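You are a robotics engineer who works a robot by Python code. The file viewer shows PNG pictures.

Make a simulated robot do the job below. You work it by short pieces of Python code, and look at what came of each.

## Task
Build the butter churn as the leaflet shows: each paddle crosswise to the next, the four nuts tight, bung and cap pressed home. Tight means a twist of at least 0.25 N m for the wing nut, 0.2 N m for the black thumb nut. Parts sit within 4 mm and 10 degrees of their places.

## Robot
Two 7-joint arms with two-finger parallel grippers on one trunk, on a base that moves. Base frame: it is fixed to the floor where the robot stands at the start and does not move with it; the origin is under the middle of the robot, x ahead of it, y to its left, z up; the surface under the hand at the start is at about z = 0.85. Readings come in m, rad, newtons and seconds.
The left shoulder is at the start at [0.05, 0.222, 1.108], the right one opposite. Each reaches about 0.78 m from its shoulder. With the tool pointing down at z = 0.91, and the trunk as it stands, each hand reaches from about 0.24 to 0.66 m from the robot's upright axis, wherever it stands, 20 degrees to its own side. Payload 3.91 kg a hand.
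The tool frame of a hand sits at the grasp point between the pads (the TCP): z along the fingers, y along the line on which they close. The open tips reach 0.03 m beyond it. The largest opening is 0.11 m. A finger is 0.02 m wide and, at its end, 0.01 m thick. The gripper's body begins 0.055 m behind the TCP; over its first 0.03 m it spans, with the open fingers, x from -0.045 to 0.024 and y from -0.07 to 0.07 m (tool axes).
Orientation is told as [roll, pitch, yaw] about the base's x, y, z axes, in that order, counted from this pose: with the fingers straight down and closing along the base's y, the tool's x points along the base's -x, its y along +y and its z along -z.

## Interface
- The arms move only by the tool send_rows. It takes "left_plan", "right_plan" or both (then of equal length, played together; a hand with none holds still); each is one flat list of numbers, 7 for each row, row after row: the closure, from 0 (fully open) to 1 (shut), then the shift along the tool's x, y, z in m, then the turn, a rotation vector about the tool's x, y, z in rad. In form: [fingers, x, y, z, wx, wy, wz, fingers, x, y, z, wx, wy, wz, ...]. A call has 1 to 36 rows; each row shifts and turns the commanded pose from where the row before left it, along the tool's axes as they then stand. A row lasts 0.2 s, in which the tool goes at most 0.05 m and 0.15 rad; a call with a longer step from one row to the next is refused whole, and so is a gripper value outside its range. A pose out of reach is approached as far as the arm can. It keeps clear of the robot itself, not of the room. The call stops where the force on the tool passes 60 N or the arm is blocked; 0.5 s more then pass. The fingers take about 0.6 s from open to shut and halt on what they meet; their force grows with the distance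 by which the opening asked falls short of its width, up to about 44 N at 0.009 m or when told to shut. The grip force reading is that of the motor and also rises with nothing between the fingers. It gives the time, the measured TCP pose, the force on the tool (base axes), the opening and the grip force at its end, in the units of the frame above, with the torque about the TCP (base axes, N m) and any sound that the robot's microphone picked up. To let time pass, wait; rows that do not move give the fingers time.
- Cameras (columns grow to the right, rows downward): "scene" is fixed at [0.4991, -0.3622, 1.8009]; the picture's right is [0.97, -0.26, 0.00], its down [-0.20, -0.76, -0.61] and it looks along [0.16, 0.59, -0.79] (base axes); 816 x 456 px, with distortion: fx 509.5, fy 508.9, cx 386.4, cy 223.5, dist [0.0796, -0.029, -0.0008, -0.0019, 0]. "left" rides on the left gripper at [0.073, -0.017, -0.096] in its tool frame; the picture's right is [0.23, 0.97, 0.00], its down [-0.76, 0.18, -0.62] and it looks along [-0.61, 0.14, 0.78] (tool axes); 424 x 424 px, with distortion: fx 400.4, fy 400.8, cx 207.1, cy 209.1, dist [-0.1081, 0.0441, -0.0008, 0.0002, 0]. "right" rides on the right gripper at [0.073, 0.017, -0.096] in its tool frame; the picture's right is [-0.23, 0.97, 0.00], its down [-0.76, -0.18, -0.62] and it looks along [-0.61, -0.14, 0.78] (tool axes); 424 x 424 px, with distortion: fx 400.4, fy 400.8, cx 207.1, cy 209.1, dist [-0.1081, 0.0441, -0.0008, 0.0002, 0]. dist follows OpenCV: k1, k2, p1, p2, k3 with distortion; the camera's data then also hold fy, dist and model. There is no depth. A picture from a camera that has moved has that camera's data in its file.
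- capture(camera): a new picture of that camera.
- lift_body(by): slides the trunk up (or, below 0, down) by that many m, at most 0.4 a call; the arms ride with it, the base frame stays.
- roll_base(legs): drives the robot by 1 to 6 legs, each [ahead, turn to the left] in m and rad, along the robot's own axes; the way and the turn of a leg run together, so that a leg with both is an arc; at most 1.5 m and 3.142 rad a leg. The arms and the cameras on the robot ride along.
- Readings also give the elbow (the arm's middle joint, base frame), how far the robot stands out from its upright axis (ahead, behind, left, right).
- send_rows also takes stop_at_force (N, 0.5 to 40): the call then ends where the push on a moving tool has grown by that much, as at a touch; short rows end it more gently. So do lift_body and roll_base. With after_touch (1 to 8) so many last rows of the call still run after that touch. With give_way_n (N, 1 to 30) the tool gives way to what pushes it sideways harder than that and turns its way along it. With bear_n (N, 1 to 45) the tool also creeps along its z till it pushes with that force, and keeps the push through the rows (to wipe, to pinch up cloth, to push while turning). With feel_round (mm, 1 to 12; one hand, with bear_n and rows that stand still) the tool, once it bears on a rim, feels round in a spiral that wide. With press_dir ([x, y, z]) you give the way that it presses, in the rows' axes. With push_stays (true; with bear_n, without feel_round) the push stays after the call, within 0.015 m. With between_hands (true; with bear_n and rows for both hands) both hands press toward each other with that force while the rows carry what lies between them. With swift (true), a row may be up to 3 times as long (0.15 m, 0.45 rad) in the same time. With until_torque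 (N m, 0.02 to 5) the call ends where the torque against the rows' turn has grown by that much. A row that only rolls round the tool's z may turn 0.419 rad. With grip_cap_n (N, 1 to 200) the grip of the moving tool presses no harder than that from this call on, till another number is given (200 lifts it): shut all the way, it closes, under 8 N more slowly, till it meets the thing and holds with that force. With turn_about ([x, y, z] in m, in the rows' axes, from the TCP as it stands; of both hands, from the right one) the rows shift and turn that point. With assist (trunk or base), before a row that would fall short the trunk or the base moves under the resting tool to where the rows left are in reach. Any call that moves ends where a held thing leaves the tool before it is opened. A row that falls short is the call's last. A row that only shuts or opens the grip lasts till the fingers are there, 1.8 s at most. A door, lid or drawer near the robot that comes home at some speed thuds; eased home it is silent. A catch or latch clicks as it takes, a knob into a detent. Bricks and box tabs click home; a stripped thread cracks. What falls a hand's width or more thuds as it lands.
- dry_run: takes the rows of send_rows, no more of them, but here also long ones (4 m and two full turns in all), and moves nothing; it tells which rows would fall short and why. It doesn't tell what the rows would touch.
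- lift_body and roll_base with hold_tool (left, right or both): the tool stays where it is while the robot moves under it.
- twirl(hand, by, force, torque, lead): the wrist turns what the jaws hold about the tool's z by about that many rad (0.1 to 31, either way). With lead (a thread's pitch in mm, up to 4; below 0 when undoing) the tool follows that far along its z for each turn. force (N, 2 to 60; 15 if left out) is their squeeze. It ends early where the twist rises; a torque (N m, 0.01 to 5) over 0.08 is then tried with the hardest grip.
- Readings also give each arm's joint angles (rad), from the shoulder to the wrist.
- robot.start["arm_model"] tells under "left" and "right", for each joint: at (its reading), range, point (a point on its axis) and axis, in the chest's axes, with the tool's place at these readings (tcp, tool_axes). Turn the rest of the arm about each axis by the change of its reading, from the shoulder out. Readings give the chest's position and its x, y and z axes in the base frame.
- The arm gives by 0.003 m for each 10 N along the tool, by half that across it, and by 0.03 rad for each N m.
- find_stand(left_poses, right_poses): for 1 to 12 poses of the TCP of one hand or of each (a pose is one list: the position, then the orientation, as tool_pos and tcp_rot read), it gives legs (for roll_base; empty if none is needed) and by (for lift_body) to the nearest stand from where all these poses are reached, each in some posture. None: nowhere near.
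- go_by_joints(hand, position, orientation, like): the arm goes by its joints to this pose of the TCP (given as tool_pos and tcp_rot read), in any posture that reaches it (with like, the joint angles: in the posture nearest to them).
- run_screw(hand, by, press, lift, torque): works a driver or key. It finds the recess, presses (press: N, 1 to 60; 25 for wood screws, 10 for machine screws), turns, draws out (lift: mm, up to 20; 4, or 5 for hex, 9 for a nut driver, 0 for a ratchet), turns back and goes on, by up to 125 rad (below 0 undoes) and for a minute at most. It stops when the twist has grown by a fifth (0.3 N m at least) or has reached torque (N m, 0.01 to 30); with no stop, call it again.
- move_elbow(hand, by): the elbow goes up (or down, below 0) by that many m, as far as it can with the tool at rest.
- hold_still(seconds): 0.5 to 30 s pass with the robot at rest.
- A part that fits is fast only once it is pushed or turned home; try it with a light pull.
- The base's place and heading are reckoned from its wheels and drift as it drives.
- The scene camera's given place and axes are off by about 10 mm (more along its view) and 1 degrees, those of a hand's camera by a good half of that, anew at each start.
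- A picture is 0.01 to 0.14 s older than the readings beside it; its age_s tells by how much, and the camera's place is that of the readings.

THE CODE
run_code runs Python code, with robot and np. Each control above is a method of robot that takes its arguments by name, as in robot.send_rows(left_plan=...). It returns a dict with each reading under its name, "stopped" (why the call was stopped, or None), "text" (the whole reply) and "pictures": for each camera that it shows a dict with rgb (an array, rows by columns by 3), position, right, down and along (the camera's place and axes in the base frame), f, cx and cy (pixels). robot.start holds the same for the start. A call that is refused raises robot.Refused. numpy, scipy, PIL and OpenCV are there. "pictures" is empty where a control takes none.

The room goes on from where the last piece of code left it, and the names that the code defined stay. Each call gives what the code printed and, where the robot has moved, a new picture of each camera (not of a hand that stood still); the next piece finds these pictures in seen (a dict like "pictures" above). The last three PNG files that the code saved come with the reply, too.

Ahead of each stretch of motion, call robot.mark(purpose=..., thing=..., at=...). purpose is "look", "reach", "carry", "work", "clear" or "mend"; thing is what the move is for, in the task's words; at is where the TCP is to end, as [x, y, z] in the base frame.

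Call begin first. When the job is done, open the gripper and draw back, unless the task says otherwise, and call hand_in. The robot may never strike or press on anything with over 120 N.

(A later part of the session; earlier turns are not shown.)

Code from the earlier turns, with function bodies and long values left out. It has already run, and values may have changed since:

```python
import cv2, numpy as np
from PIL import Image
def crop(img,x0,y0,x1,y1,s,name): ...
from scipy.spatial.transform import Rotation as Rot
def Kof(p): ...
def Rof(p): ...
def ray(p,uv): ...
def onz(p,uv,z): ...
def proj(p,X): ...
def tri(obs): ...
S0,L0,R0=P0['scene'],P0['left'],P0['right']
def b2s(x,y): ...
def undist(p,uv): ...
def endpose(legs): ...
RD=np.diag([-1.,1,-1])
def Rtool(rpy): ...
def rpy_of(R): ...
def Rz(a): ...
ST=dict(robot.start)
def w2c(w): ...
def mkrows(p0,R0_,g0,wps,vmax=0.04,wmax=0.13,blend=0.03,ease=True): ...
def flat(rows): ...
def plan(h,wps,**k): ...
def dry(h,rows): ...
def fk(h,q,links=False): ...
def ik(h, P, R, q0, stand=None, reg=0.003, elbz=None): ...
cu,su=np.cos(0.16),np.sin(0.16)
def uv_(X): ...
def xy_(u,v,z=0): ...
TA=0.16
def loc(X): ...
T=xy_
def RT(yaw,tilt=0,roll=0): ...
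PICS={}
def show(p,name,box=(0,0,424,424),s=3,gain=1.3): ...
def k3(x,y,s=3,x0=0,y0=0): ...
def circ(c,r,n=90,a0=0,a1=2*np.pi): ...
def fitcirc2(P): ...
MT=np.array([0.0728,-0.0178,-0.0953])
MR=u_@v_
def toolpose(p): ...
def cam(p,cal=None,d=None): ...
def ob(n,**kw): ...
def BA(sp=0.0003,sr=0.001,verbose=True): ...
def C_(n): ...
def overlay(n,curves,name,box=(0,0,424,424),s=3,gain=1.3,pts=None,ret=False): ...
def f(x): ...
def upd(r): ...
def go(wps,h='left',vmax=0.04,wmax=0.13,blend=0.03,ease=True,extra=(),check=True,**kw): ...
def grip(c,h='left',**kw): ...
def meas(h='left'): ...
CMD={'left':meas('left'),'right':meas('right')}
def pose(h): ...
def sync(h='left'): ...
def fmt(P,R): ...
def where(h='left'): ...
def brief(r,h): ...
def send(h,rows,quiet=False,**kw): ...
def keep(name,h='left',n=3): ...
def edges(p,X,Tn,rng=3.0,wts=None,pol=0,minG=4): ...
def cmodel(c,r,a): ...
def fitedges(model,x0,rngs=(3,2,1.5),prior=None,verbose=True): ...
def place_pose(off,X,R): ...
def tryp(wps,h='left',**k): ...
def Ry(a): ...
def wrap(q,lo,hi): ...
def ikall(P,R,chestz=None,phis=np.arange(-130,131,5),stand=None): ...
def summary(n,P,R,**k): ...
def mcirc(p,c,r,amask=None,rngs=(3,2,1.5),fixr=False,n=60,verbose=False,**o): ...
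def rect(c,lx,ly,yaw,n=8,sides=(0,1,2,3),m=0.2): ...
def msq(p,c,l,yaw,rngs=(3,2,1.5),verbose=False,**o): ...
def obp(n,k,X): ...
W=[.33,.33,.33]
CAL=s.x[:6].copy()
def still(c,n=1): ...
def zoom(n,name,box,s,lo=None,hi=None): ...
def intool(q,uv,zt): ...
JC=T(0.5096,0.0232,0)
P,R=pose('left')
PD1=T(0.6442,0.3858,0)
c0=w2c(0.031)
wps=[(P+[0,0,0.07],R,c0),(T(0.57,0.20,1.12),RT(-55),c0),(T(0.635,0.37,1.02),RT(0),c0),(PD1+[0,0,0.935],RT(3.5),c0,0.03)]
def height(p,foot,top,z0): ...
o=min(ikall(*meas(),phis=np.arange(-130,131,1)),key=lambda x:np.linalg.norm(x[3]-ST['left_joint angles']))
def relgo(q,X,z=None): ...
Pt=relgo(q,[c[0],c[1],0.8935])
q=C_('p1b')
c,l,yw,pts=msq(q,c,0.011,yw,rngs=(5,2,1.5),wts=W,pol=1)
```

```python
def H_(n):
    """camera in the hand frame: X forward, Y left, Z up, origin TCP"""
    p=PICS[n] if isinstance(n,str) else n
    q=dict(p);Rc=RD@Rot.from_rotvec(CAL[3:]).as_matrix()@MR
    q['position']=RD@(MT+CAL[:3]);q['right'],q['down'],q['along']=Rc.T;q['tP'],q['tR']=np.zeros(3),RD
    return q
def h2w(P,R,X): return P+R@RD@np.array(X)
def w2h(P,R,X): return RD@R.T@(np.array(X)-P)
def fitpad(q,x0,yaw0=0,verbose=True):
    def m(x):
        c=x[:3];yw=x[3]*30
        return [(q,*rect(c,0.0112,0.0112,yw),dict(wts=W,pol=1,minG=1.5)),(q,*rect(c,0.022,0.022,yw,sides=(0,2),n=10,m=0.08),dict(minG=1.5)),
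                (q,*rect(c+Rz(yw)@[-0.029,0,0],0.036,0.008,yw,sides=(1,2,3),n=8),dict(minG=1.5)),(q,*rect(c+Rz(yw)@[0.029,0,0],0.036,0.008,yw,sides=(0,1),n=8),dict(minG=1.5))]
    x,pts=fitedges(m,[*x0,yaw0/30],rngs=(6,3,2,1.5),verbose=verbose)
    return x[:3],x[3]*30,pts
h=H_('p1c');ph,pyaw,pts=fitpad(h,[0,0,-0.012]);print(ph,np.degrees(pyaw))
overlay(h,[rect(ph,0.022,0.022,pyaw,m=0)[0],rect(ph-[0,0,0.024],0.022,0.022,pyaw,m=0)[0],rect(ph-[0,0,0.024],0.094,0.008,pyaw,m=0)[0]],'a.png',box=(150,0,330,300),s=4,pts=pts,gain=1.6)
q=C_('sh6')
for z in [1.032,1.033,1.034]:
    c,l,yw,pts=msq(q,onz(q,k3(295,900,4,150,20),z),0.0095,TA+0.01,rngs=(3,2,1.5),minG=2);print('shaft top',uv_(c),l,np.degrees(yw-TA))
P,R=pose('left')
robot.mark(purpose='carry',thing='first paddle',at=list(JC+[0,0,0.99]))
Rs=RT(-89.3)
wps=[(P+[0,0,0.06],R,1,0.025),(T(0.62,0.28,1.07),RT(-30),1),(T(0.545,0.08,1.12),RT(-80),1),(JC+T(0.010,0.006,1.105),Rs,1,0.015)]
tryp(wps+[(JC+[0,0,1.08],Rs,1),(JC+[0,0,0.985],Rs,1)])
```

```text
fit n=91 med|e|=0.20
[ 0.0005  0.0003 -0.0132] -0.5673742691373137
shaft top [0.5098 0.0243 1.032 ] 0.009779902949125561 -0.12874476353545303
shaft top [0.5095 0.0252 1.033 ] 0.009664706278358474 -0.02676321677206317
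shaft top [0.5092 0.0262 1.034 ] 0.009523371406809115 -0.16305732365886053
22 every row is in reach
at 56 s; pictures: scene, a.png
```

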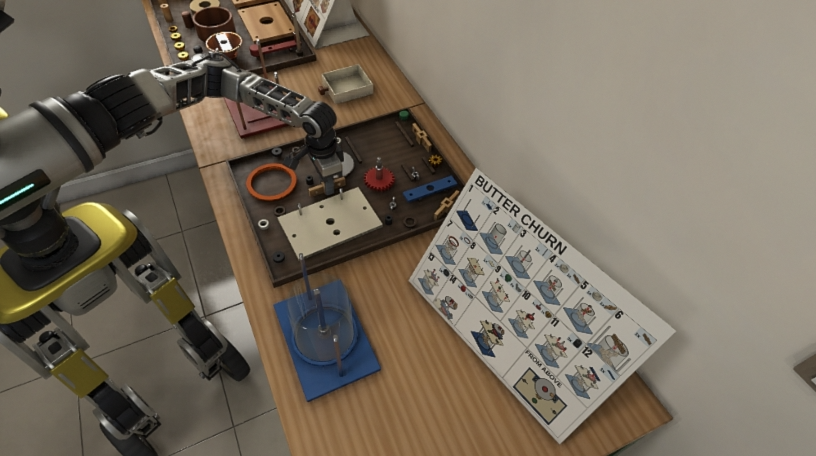

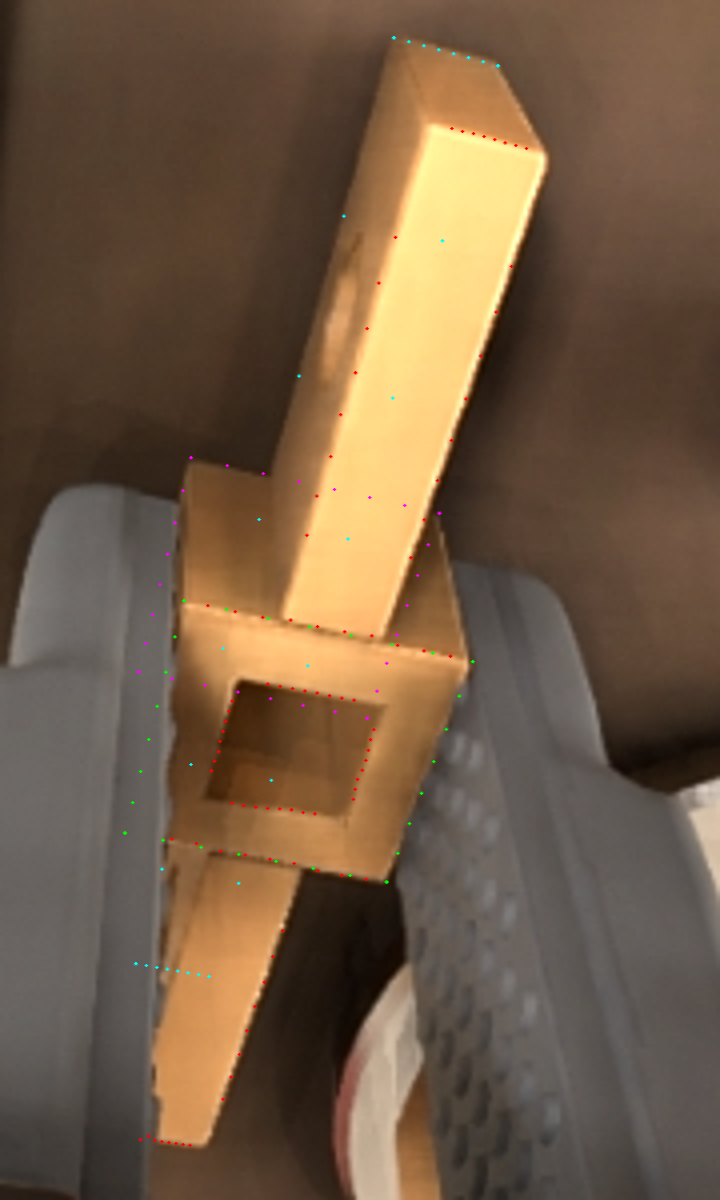

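```python
r=go(wps,extra=still(1,1))
p=keep('p1d');q=C_('p1d')
ST_=JC+[0,0,1.033]
c,l,yw,pts=msq(q,ST_,0.0096,TA,rngs=(5,3,2,1.5),minG=2);print('shaft top',uv_(c),l,np.degrees(yw-TA))
overlay('p1d',[rect(ST_,0.0096,0.0096,TA,m=0)[0],circ(JC+[0,0,1.002],0.0578)],'a.png',box=(60,0,360,240),s=4,pts=pts)
```

```text
t=60.1 left F [-0.7  0.2 -0.1] T [ 0.02 -0.01 -0.01] w 0.0212 gf 44.4 elb [0.56 0.31 1.33] q [-0.99, 2.395, 1.0, 1.548, 1.993, -1.44, 0.209] chest z 1.2063 stopped: None
   cmd  [0.5196 0.0292 1.105 ] roll 0.00 tilt -0.00 yaw -89.30
   read [0.5175 0.0268 1.1033] roll -0.00 tilt 0.11 yaw -89.38
   cam  [0.518  0.0267 1.1038] roll -0.06 tilt 0.24 yaw -89.39
shaft top [0.5094 0.0235 1.033 ] 0.009777197422200972 0.49000503799553
at 60 s; pictures: scene, left, a.png
```

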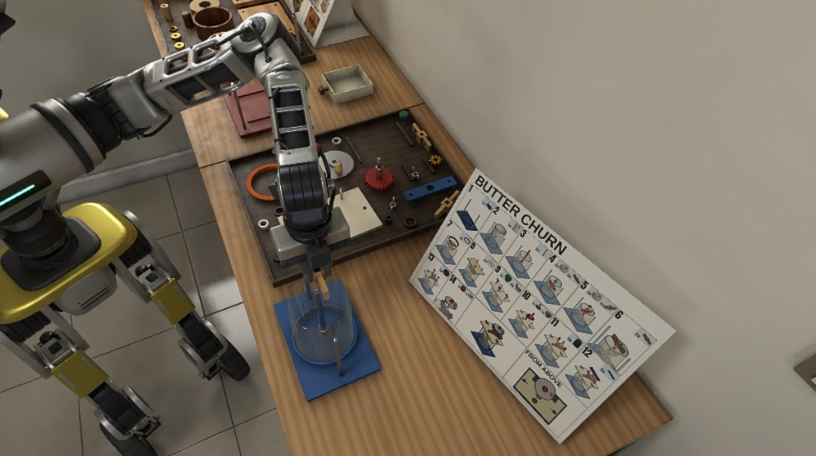

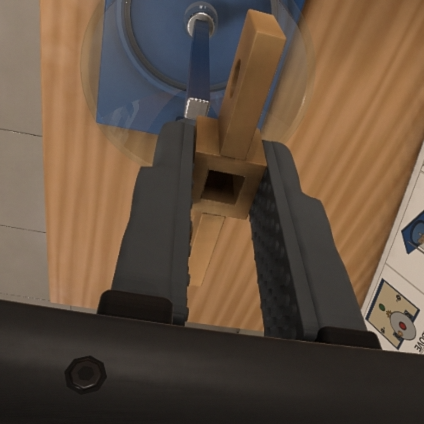

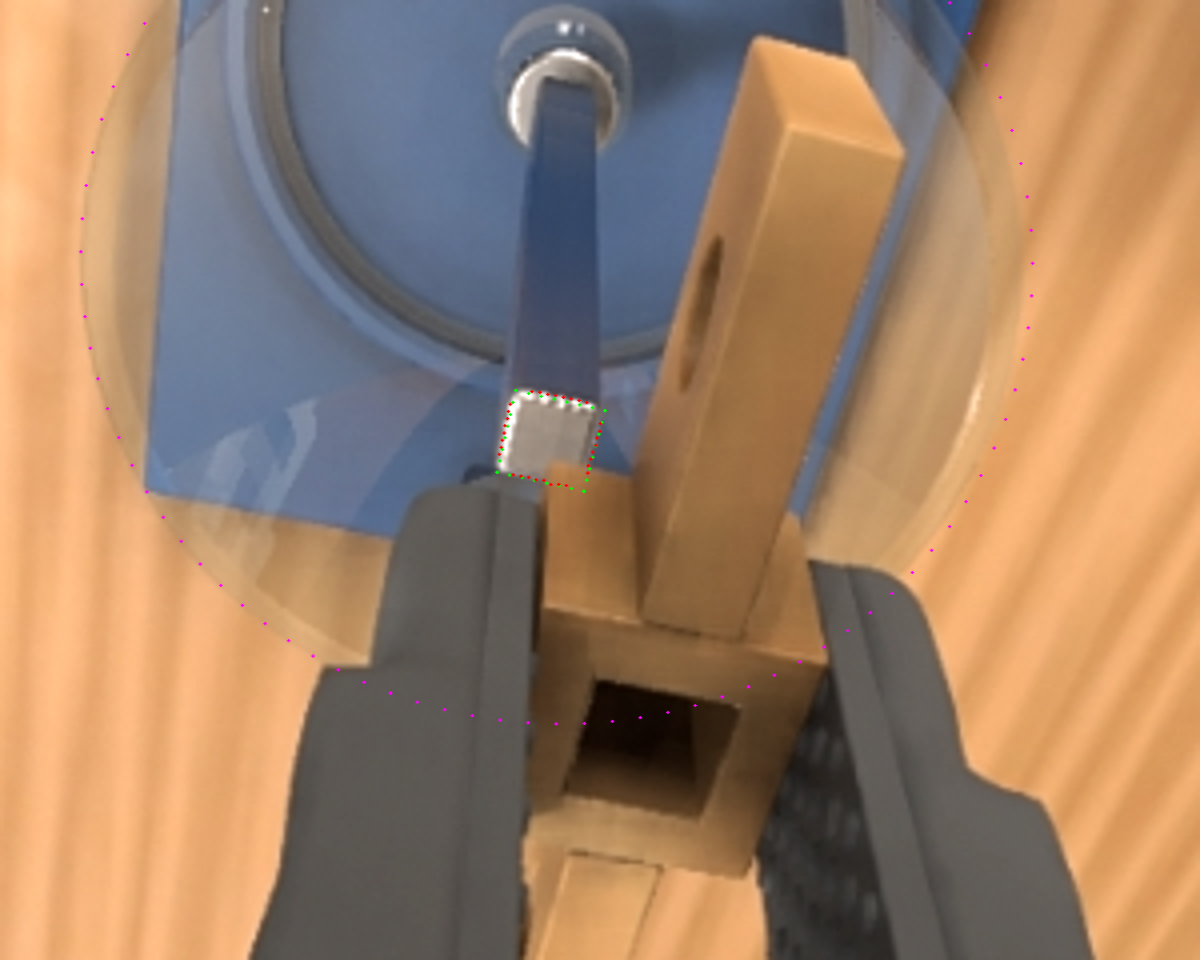

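```python
def fitrim(q,c0=None):
    c0=JC+[0,0,1.002] if c0 is None else c0
    return mcirc(q,c0,0.0578,amask=lambda uv,a:(uv[:,1]>4)&(uv[:,1]<290)&((uv[:,0]<135-0.25*np.clip(uv[:,1]-130,0,300))|(uv[:,0]>300+0.4*np.clip(uv[:,1]-140,0,300))),minG=0.8,n=180,rngs=(6,3,2,1.5),fixr=True)
rim0=fitrim(q)[0];print('rim',uv_(rim0));STOP=c.copy();dS=STOP-rim0
hb=ph-[0,0,0.024]
Rs=RT(-89.3)
Pt=STOP+[0,0,0.005]-Rs@RD@hb+0.5*(CMD['left'][0]-meas()[0])
r=go([(Pt+[0,0,0.012],Rs,1,0.01),(Pt,Rs,1,0.006)],extra=still(1,2))
p=keep('p1e');q=C_('p1e')
rim1,_,pts=fitrim(q);print('rim',uv_(rim1));print('shaft-hole',uv_(rim1+dS-h2w(q['tP'],q['tR'],hb)),'abs',uv_(STOP-h2w(*meas(),hb)))
S=rim1+dS
overlay('p1e',[np.vstack([rect(S-[0,0,k],0.01,0.01,TA+0.005,m=0,n=2)[0] for k in np.arange(0,0.14,0.004)])],'a.png',box=(40,0,400,260),s=3,pts=pts)
```

```text
rim [0.5095 0.0225 1.002 ]
t=61.8 left F [-1.3 -0.2  0. ] T [-0.01  0.    0.01] w 0.0212 gf 43.8 elb [0.56 0.3  1.32] q [-1.035, 2.407, 0.977, 1.581, 1.967, -1.367, 0.246] chest z 1.2063 stopped: None
   cmd  [0.51   0.0252 1.0759] roll 0.00 tilt -0.00 yaw -89.30
   read [0.5099 0.0249 1.0751] roll -0.17 tilt 0.17 yaw -89.27
   cam  [0.5094 0.0238 1.0743] roll -0.06 tilt 0.12 yaw -89.22
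rim [0.5098 0.0234 1.002 ]
shaft-hole [ 0.      0.0011 -0.0042] abs [-0.0005 -0.0003 -0.0046]
at 62 s; pictures: scene, left, a.png
```

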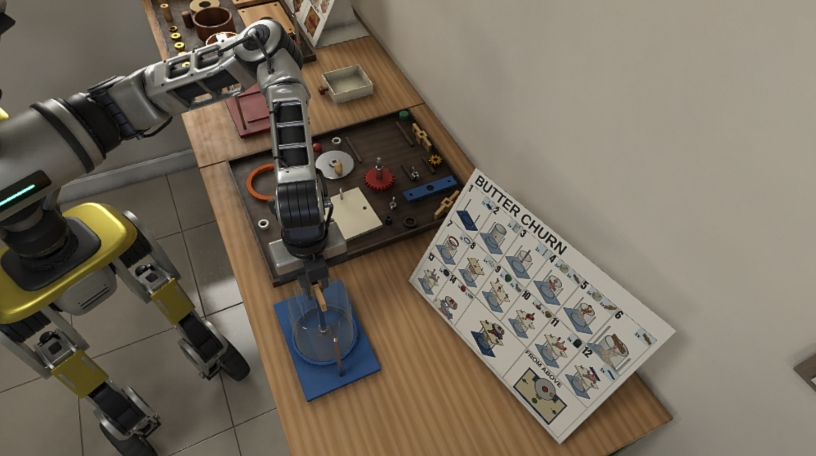

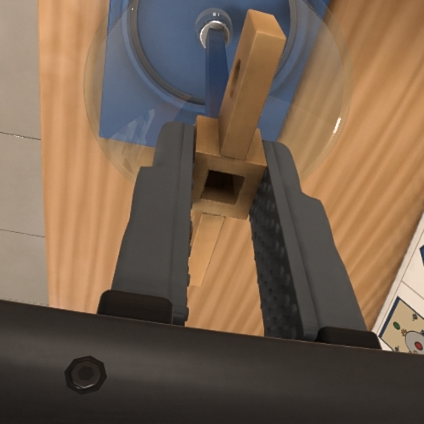

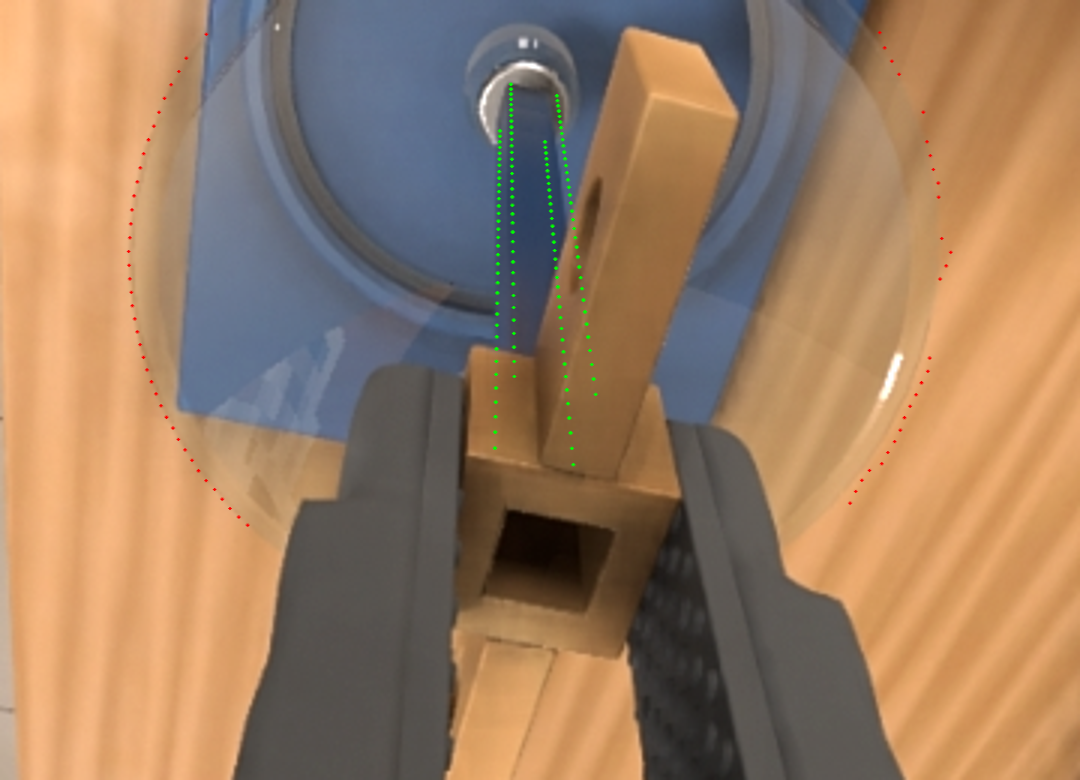

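```python
P,R=pose('left');d=T(-0.0001,0.0004,0)
r=go([(P+d+[0,0,-0.002],R,1,0.002),(P+d+[0,0,-0.012],R,1,0.0025),(P+d+[0,0,-0.090],R,1,0.005)],stop_at_force=4,blend=0,ease=False)
p=keep('p1f');show(p,'a.png',box=(60,0,380,330),s=3)
```

```text
t=66.4 left F [-0.4 -0.2  0.3] T [ 0.01 -0.01 -0.02] w 0.0212 gf 43.9 elb [0.56 0.29 1.29] q [-1.161, 2.438, 0.864, 1.6, 1.897, -1.148, 0.272] chest z 1.2076 stopped: None
   cmd  [0.5099 0.0256 0.9859] roll 0.00 tilt -0.00 yaw -89.30
   read [0.5096 0.0246 0.9871] roll -0.17 tilt 0.17 yaw -89.27
   cam  [0.5097 0.0247 0.9888] roll 0.02 tilt 0.09 yaw -89.21
at 66 s; pictures: scene, left, a.png
```

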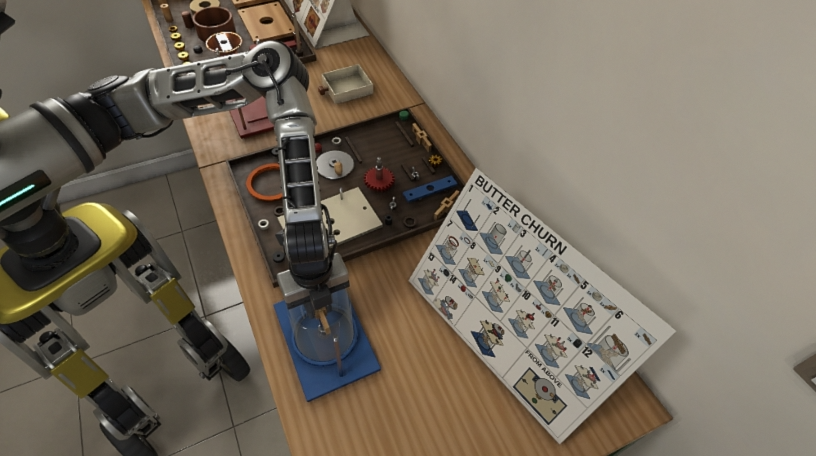

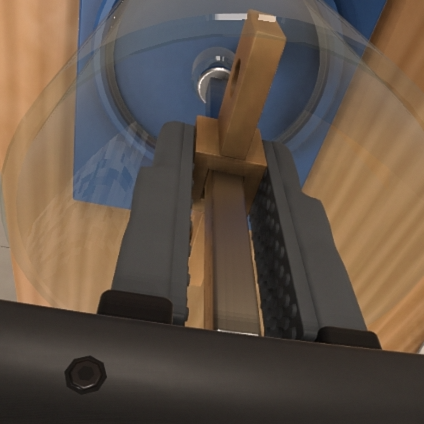

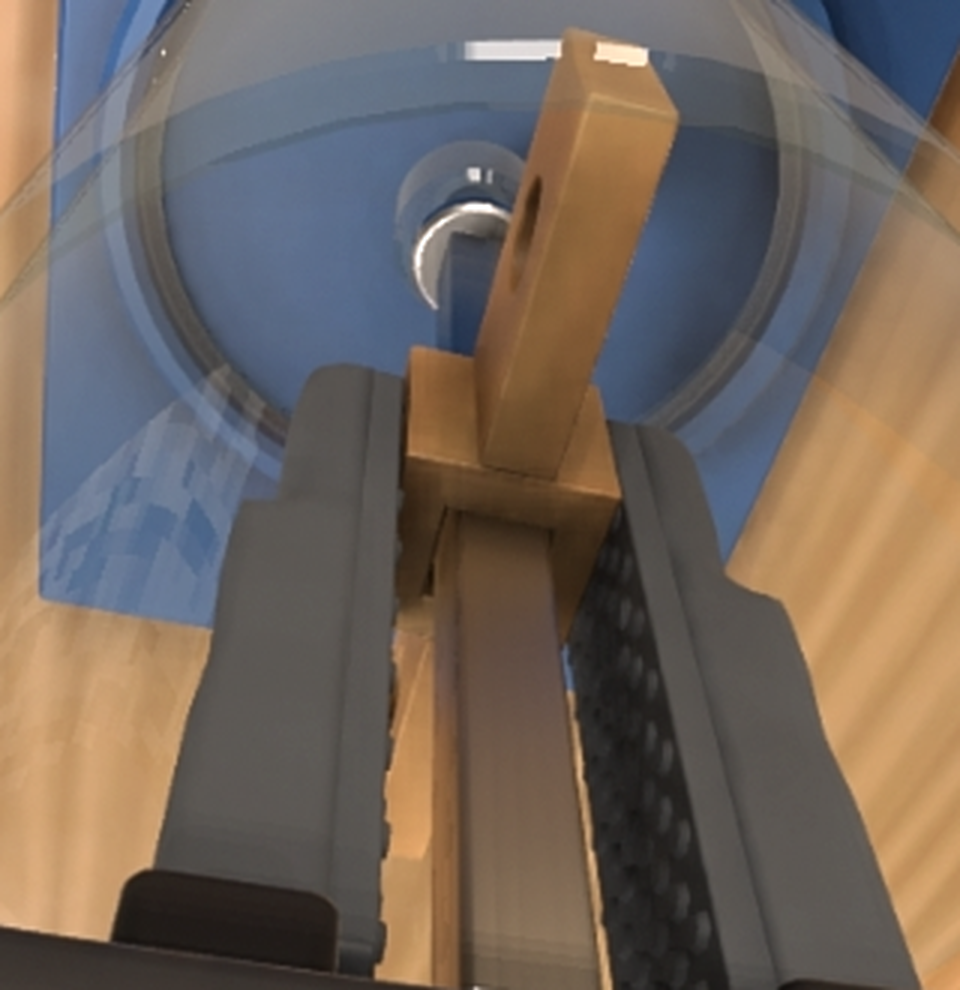

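```python
robot.mark(purpose='clear',thing='first paddle',at=list(JC+[0,0,1.08]))
r=send('left',still(w2c(0.033),3))
p=keep('p1g');show(p,'a.png',box=(60,0,380,330),s=3)
def ortho(n,u0,u1,v0,v1,z,res=0.0005,gain=1.5,grid=0.02):
    q=C_(n) if isinstance(n,str) else n
    us=np.arange(u1,u0,-res);vs=np.arange(v1,v0,-res);V,U=np.meshgrid(vs,us)
    X=np.stack([U*cu-V*su,U*su+V*cu,0*U+z],-1).reshape(-1,3)
    Xc=(X-q['position'])@Rof(q);bad=(Xc[:,2]<0.01)|(np.abs(Xc[:,:2]).max(1)>0.9*Xc[:,2])
    uv=proj(q,X).astype(np.float32);uv[bad]=-10;uv=uv.reshape(len(us),len(vs),2)
    im=np.clip(cv2.remap(q['rgb'],uv[...,0],uv[...,1],cv2.INTER_CUBIC).astype(float)*gain,0,255).astype(np.uint8)
    if grid:
        for u in np.arange(np.ceil(u0/grid)*grid,u1,grid):
            y=int(round((u1-u)/res));cv2.line(im,(0,y),(12,y),(0,255,0),1);cv2.putText(im,'%.2f'%u,(14,y+4),0,0.4,(0,255,0),1)
            for v in np.arange(np.ceil(v0/grid)*grid,v1,grid): cv2.circle(im,(int(round((v1-v)/res)),y),1,(0,255,0),-1)
        for v in np.arange(np.ceil(v0/grid)*grid,v1,grid):
            x=int(round((v1-v)/res));cv2.line(im,(x,0),(x,12),(0,255,0),1);cv2.putText(im,'%.2f'%v,(x-14,24),0,0.4,(0,255,0),1)
    return im
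Image.fromarray(ortho('s1',0.6,0.98,0.16,0.6,0.868,res=0.00035)).save('b.png')
Image.fromarray(ortho(cam(L0),0.42,0.74,0.16,0.6,0.868,res=0.00035)).save('c.png')
```

```text
t=67.4 left F [ 0.3 -0.1  0.2] T [ 0.    0.   -0.01] w 0.0333 gf 0.1 elb [0.56 0.29 1.29] q [-1.161, 2.438, 0.864, 1.6, 1.897, -1.148, 0.272] chest z 1.2076 stopped: None
at 68 s; pictures: scene, left, a.png, b.png, c.png
```

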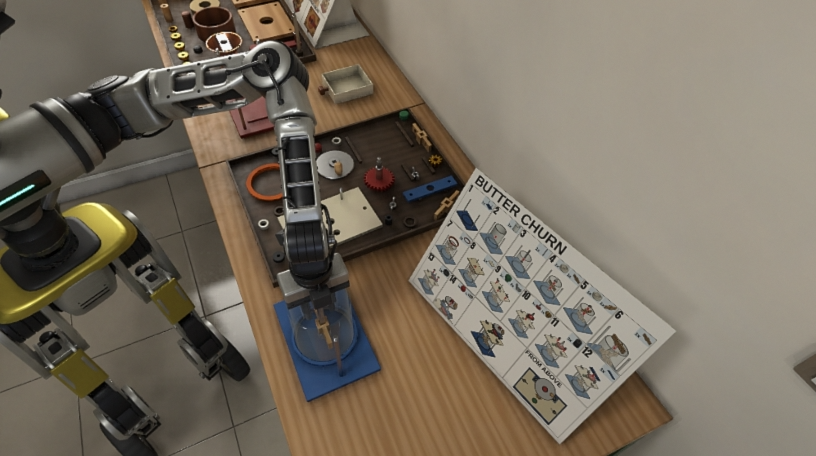

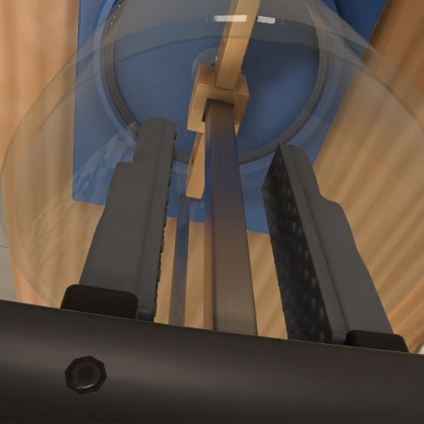

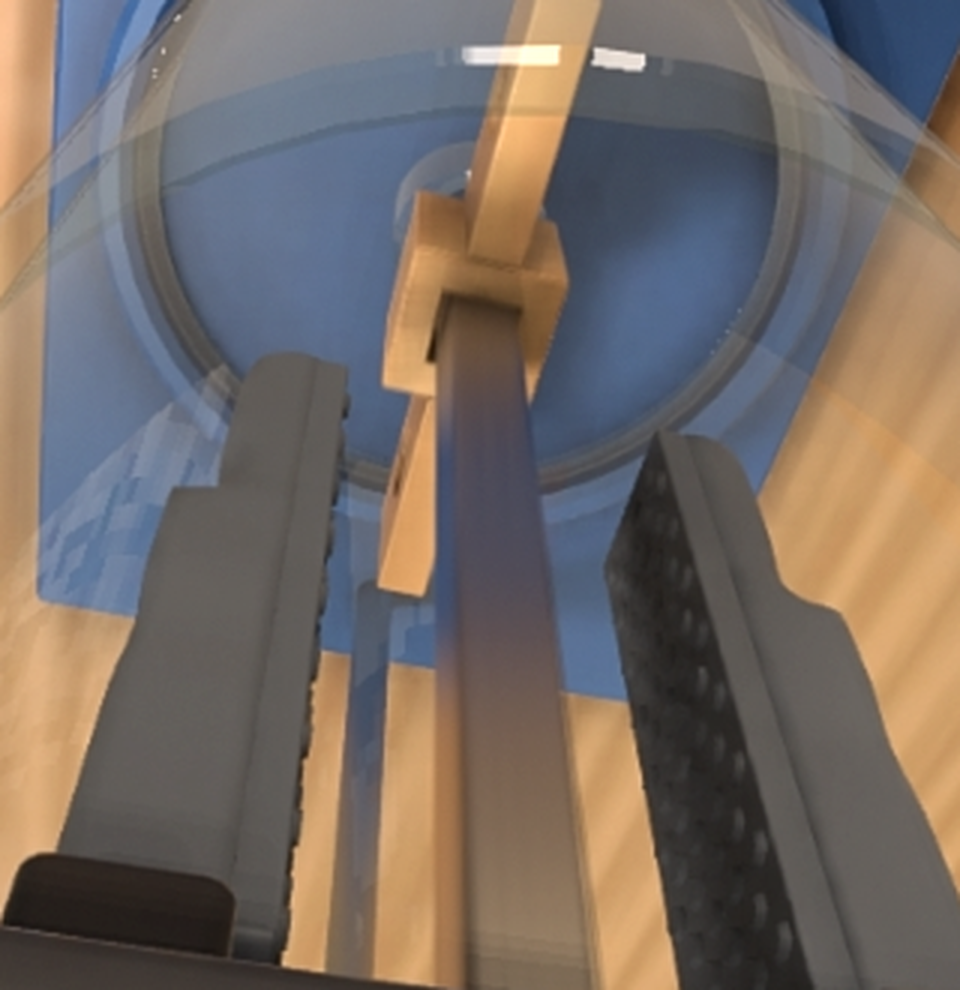

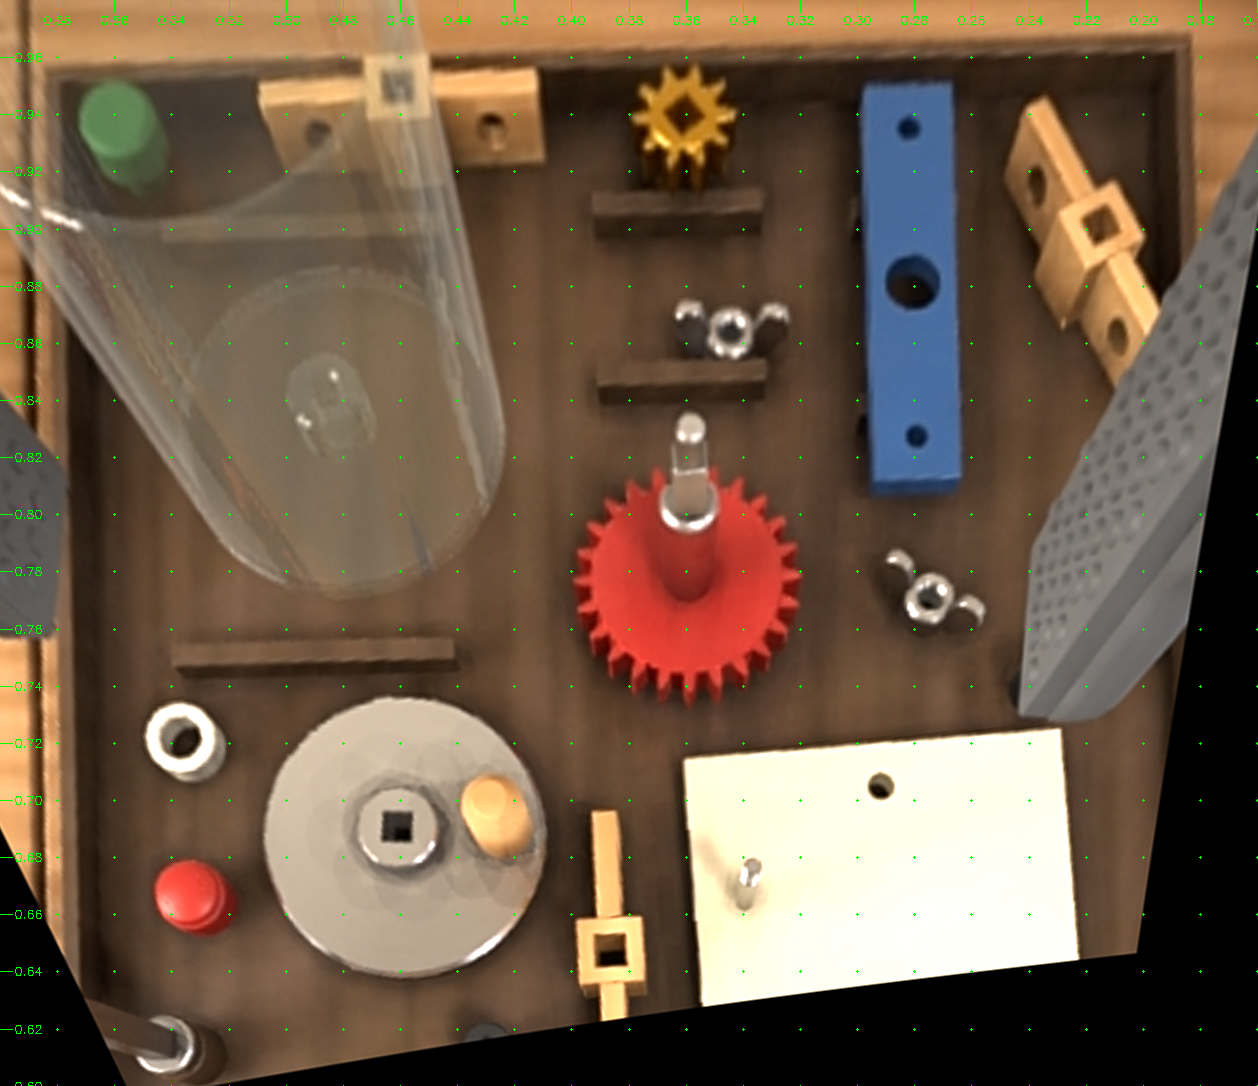

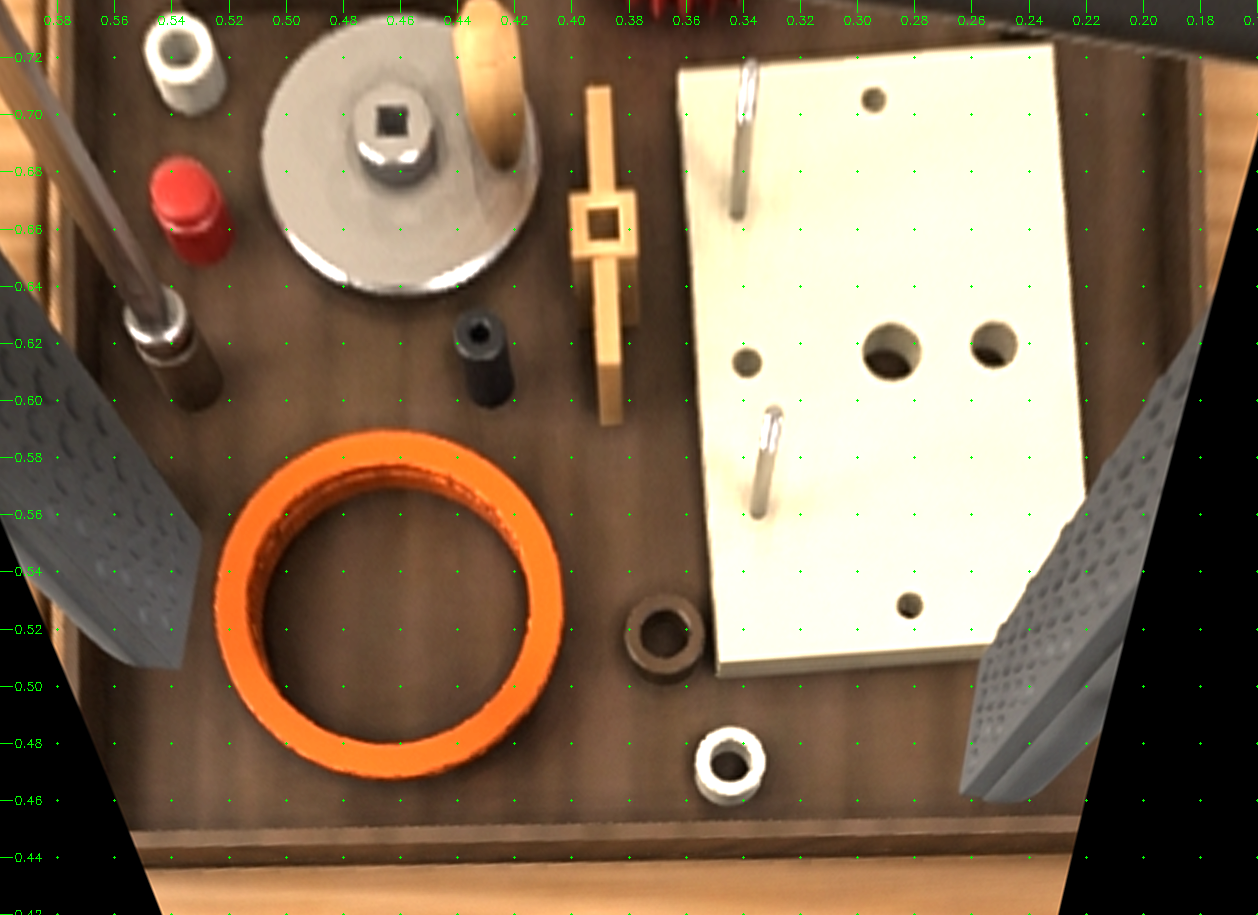

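```python
def hubheight(q,z0,yaw,c=None):
    c=JC if c is None else c
    def m(x): return [(q,*rect(x[:3],0.022,0.022,x[3]*30,n=12,m=0.05),dict(minG=2)),(q,*rect(x[:3],0.094,0.008,x[3]*30,n=30,m=0.02),dict(minG=2))]
    x,pts=fitedges(m,[c[0],c[1],z0,yaw/30],rngs=(4,3,2,1.5));print('hub',uv_(x[:3]),np.degrees(x[3]*30-TA));return x,pts
x,pts=hubheight(C_('p1g'),0.916,TA-np.pi/2)
overlay('p1g',[rect(x[:3],0.022,0.022,x[3]*30,m=0)[0],rect(x[:3],0.094,0.008,x[3]*30,m=0)[0]],'a.png',box=(150,0,300,220),s=4)
P,R=pose('left');WS1=T(0.722,0.5377,0)
robot.mark(purpose='reach',thing='first white spacer',at=list(WS1+[0,0,0.889]))
c0=w2c(0.036)
wps=[(P+[0,0,0.10],R,c0),(T(0.58,0.22,1.14),RT(-50),c0),(T(0.70,0.49,1.03),RT(-5),c0),(WS1+[0,0,0.945],RT(0),c0,0.025)]
r=go(wps,extra=still(c0,1))
p=keep('w1a');q=C_('w1a')
c,r_,pts=mcirc(q,WS1+[0,0,0.867],0.0075,rngs=(6,3,2),wts=W,pol=1);print(uv_(c),r_)
c,r_,pts=mcirc(q,c,0.012,wts=W,pol=-1);print(uv_(c),r_)
overlay('w1a',[circ(c,0.012),circ(c-[0,0,0.01],0.012)],'b.png',pts=pts)
```

```text
fit n=112 med|e|=0.15
hub [0.5098 0.0235 0.9185] -90.22466100490651
t=72.5 left F [-0.1 -0.1  0.1] T [ 0.03  0.01 -0.01] w 0.0359 gf 0.0 elb [0.45 0.64 1.1 ] q [-0.939, 0.871, 1.237, 1.541, 1.169, -1.73, 0.419] chest z 1.2085 stopped: None
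   cmd  [0.722  0.5377 0.945 ] roll 0.00 tilt -0.00 yaw -0.00
   read [0.7218 0.5379 0.9452] roll 0.29 tilt -0.34 yaw -0.23
   cam  [0.7196 0.5371 0.9449] roll 0.28 tilt -0.15 yaw -0.35
[0.7231 0.5387 0.867 ] 0.00751433479568472
[0.723  0.5387 0.867 ] 0.011959573010523633
at 73 s; pictures: scene, left, a.png, b.png
```

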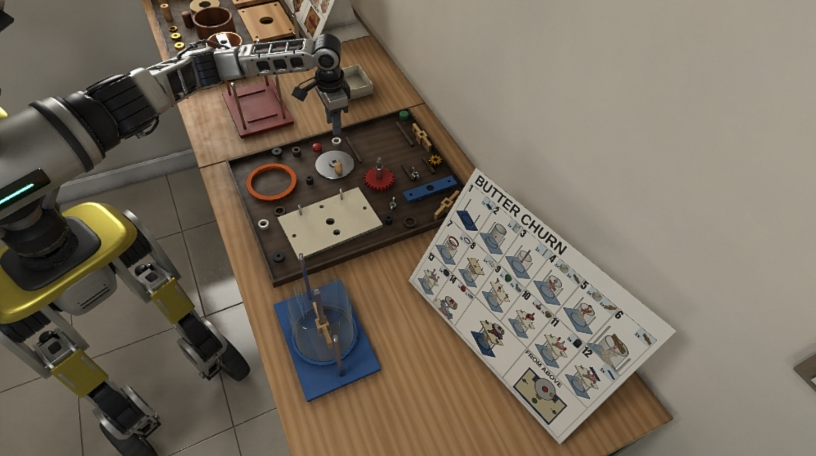

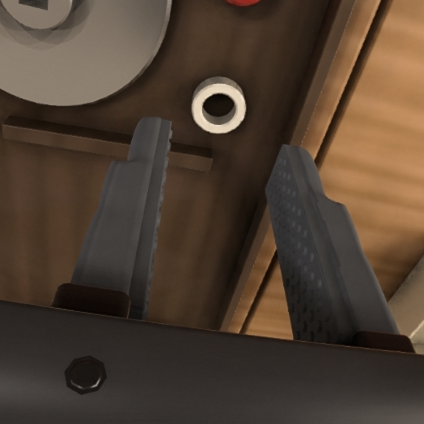

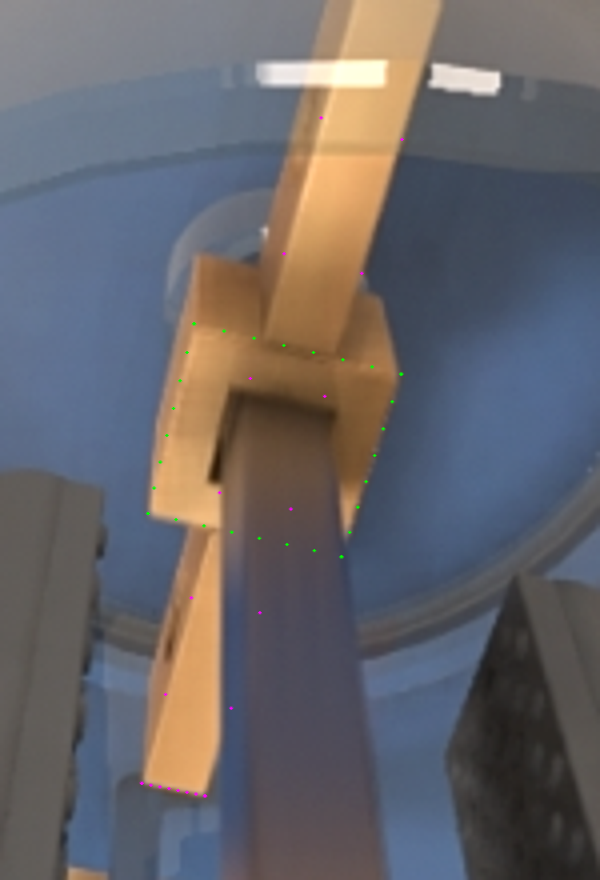

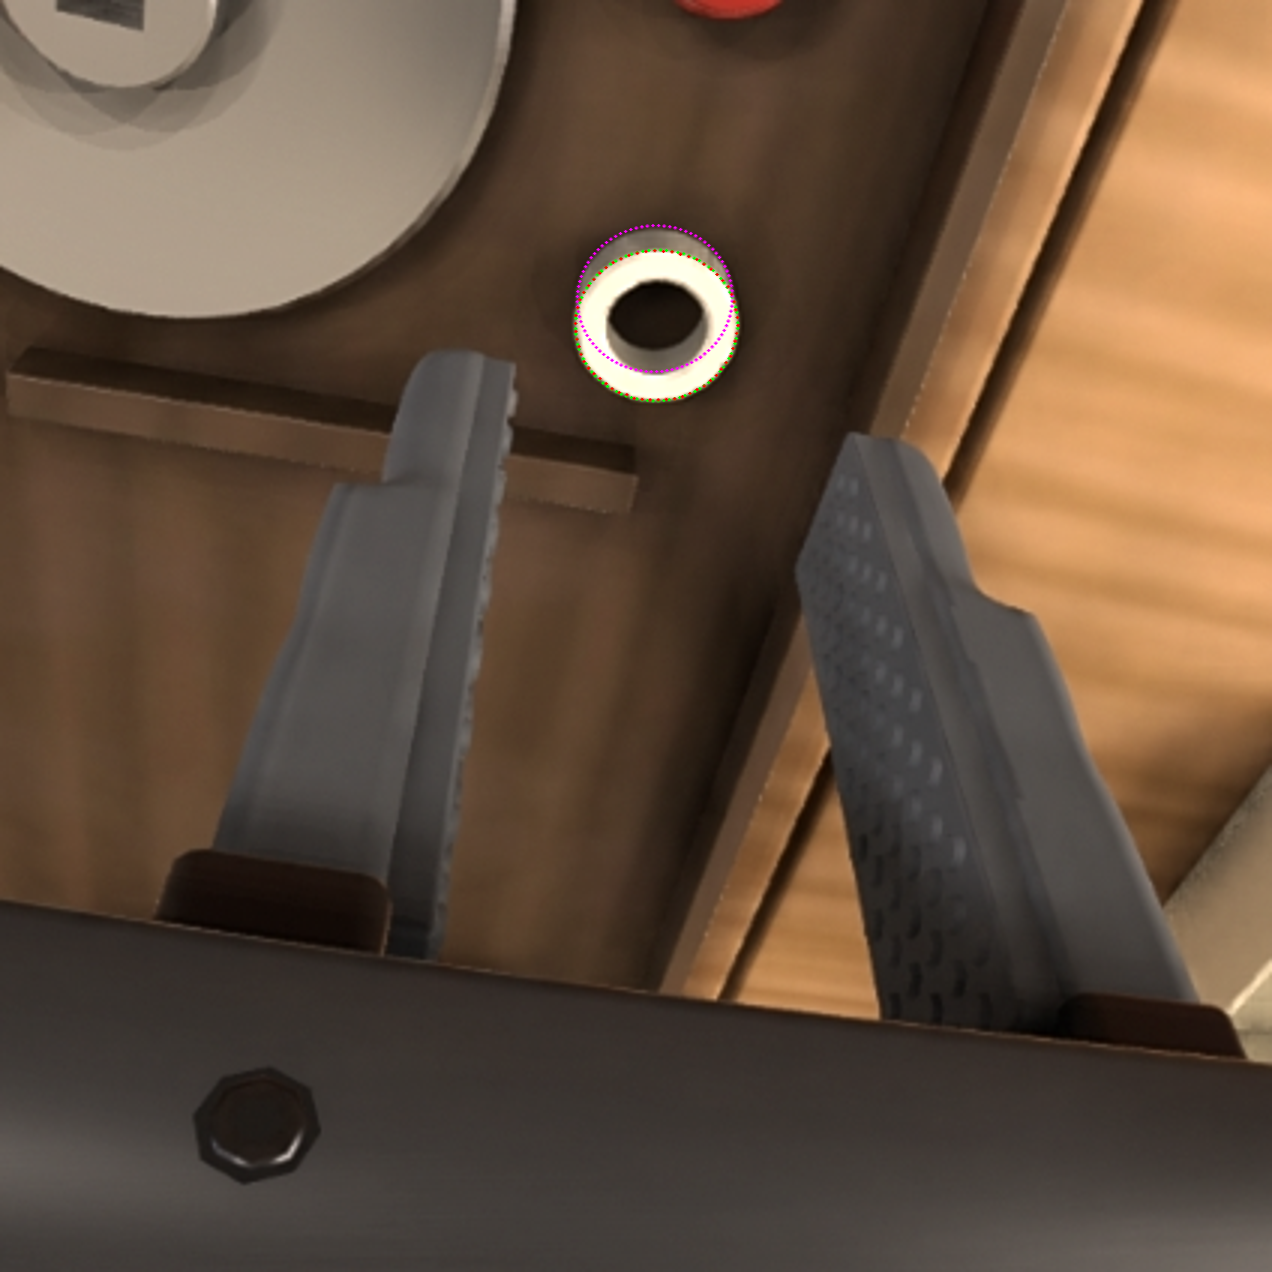

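```python
def aim(q,X,k=0.6):
    """commanded position for TCP place X: corrects a share of the seen offset"""
    return np.array(X)+k*(CMD['left'][0]-q['tP'])
Pt=aim(q,[c[0],c[1],0.889]);Pt[2]=0.8892
r=go([(Pt+[0,0,0.018],RT(0),c0,0.016),(Pt,RT(0),c0,0.007)],extra=still(c0,1))
p=keep('w1b');h=H_('w1b')
def fitring(h,x0,ro,ri,pol=1,rngs=(6,3,2,1.5),mask=None,verbose=True,n=60):
    a=np.linspace(0,2*np.pi,n,endpoint=False)
    ao=a if mask is None else a[mask(np.degrees(a))]
    x,pts=fitedges(lambda x:[(h,*cmodel(x[:3],ri,a),dict(wts=W,pol=pol,minG=1.5)),(h,*cmodel(x[:3],ro,ao),dict(wts=W,pol=-pol,minG=1.5))],x0,rngs=rngs,verbose=verbose)
    return x,pts
x,pts=fitring(h,w2h(*toolpose(p),c),0.012,0.0075);print('in hand',x)
if np.abs(x[:2]).max()<0.003:
    r=grip(1.0);p=keep('w1c');h=H_('w1c');wh,pts=fitring(h,[x[0],0,x[2]],0.012,0.0075);print(wh)
    overlay(h,[circ(wh,0.012)],'a.png',box=(130,90,320,250),s=5,pts=pts,gain=1)
```

```text
t=74.0 left F [-0.2  0.3  0.4] T [-0.   -0.01 -0.02] w 0.0359 gf 0.1 elb [0.45 0.63 1.08] q [-0.838, 0.834, 1.094, 1.47, 1.094, -1.628, 0.386] chest z 1.2057 stopped: None
   cmd  [0.7245 0.539  0.8892] roll 0.00 tilt -0.00 yaw -0.00
   read [0.7234 0.5384 0.8906] roll 0.29 tilt -0.17 yaw 0.06
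   cam  [0.7213 0.5378 0.8885] roll 0.16 tilt -0.12 yaw 0.15
   fit n=119 med|e|=0.14
in hand [ 0.0013  0.0011 -0.0238]
t=74.6 left F [ 0.8 -1.   0.3] T [-0.01 -0.01 -0.03] w 0.0221 gf 44.4 elb [0.45 0.63 1.08] q [-0.838, 0.834, 1.094, 1.47, 1.094, -1.628, 0.386] chest z 1.2057 stopped: None
   fit n=101 med|e|=0.12
[ 0.0012  0.     -0.0233]
at 75 s; pictures: scene, left, a.png
```

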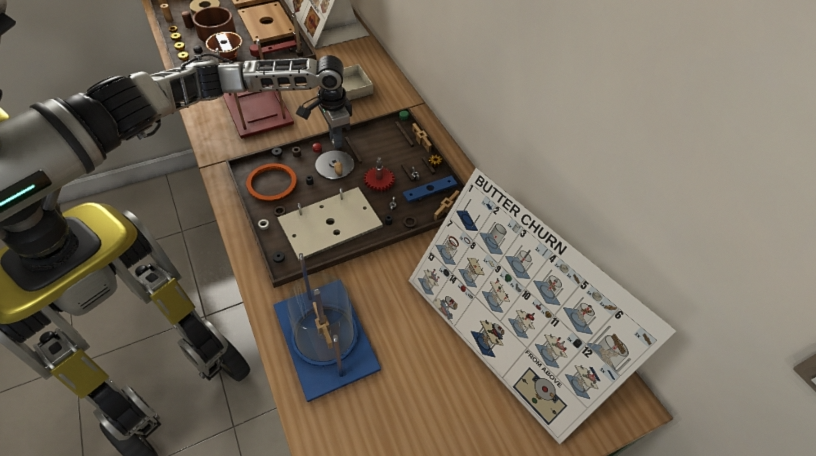

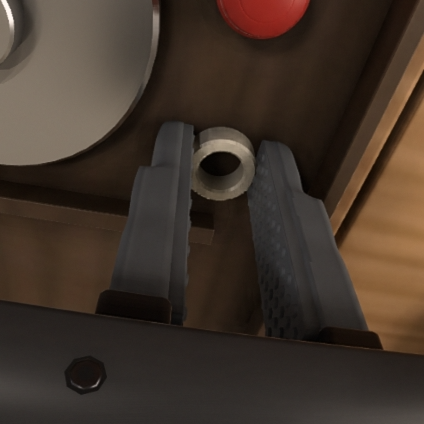

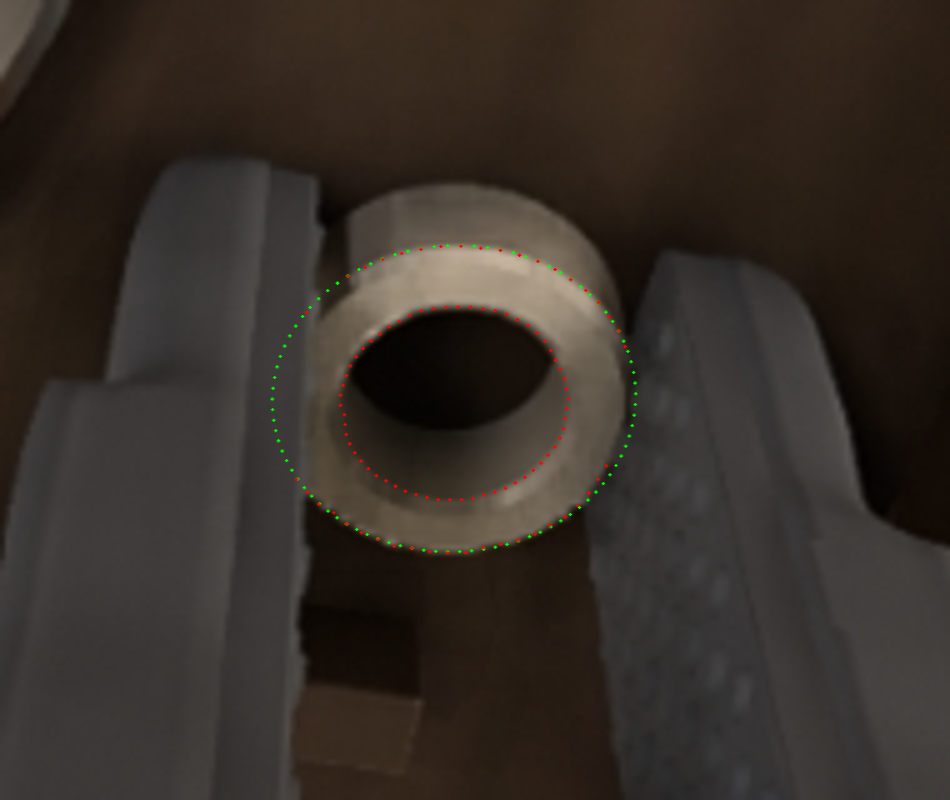

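```python
wb=np.array([0.001,0,-0.033])
robot.mark(purpose='carry',thing='first white spacer',at=list(JC+[0,0,0.987]))
P,R=pose('left');Rs=RT(-75)
def over(X,hb,R,dz): return np.array(X)+[0,0,dz]-R@RD@hb
wps=[(P+[0,0,0.05],R,1,0.025),(T(0.66,0.36,1.06),RT(-25),1),(T(0.55,0.09,1.125),RT(-68),1),(over(STOP,wb,Rs,0.04),Rs,1,0.02)]
r=go(wps,extra=still(1,1))
p=keep('w1d');q=C_('w1d')
c,l,yw,pts=msq(q,STOP,0.0098,TA,rngs=(5,3,2,1.5),minG=2);print('shaft top',uv_(c),l,np.degrees(yw-TA))
rim0=fitrim(q)[0];print('rim',uv_(rim0))
x,pts2=fitring(H_('w1d'),wh,0.012,0.0075,rngs=(3,2));print(x)
overlay('w1d',[rect(STOP,0.0098,0.0098,TA,m=0)[0]],'a.png',box=(60,0,360,240),s=4,pts=pts)
```

```text
t=79.4 left F [0.6 0.3 0.2] T [ 0.02 -0.02  0.04] w 0.0221 gf 44.4 elb [0.55 0.31 1.33] q [-0.976, 2.426, 0.981, 1.55, 2.021, -1.424, 0.475] chest z 1.2074 stopped: None
   cmd  [0.5092 0.0245 1.106 ] roll 0.00 tilt -0.00 yaw -75.00
   read [0.5081 0.0242 1.1076] roll -0.29 tilt -0.11 yaw -75.11
   cam  [0.5082 0.0231 1.1063] roll -0.24 tilt -0.13 yaw -75.14
shaft top [0.5093 0.0236 1.033 ] 0.009671353393281047 1.4580237132663
rim [0.5079 0.0247 1.002 ]
   fit n=77 med|e|=0.36
[ 0.0008 -0.0001 -0.0227]
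at 79 s; pictures: scene, left, a.png
```

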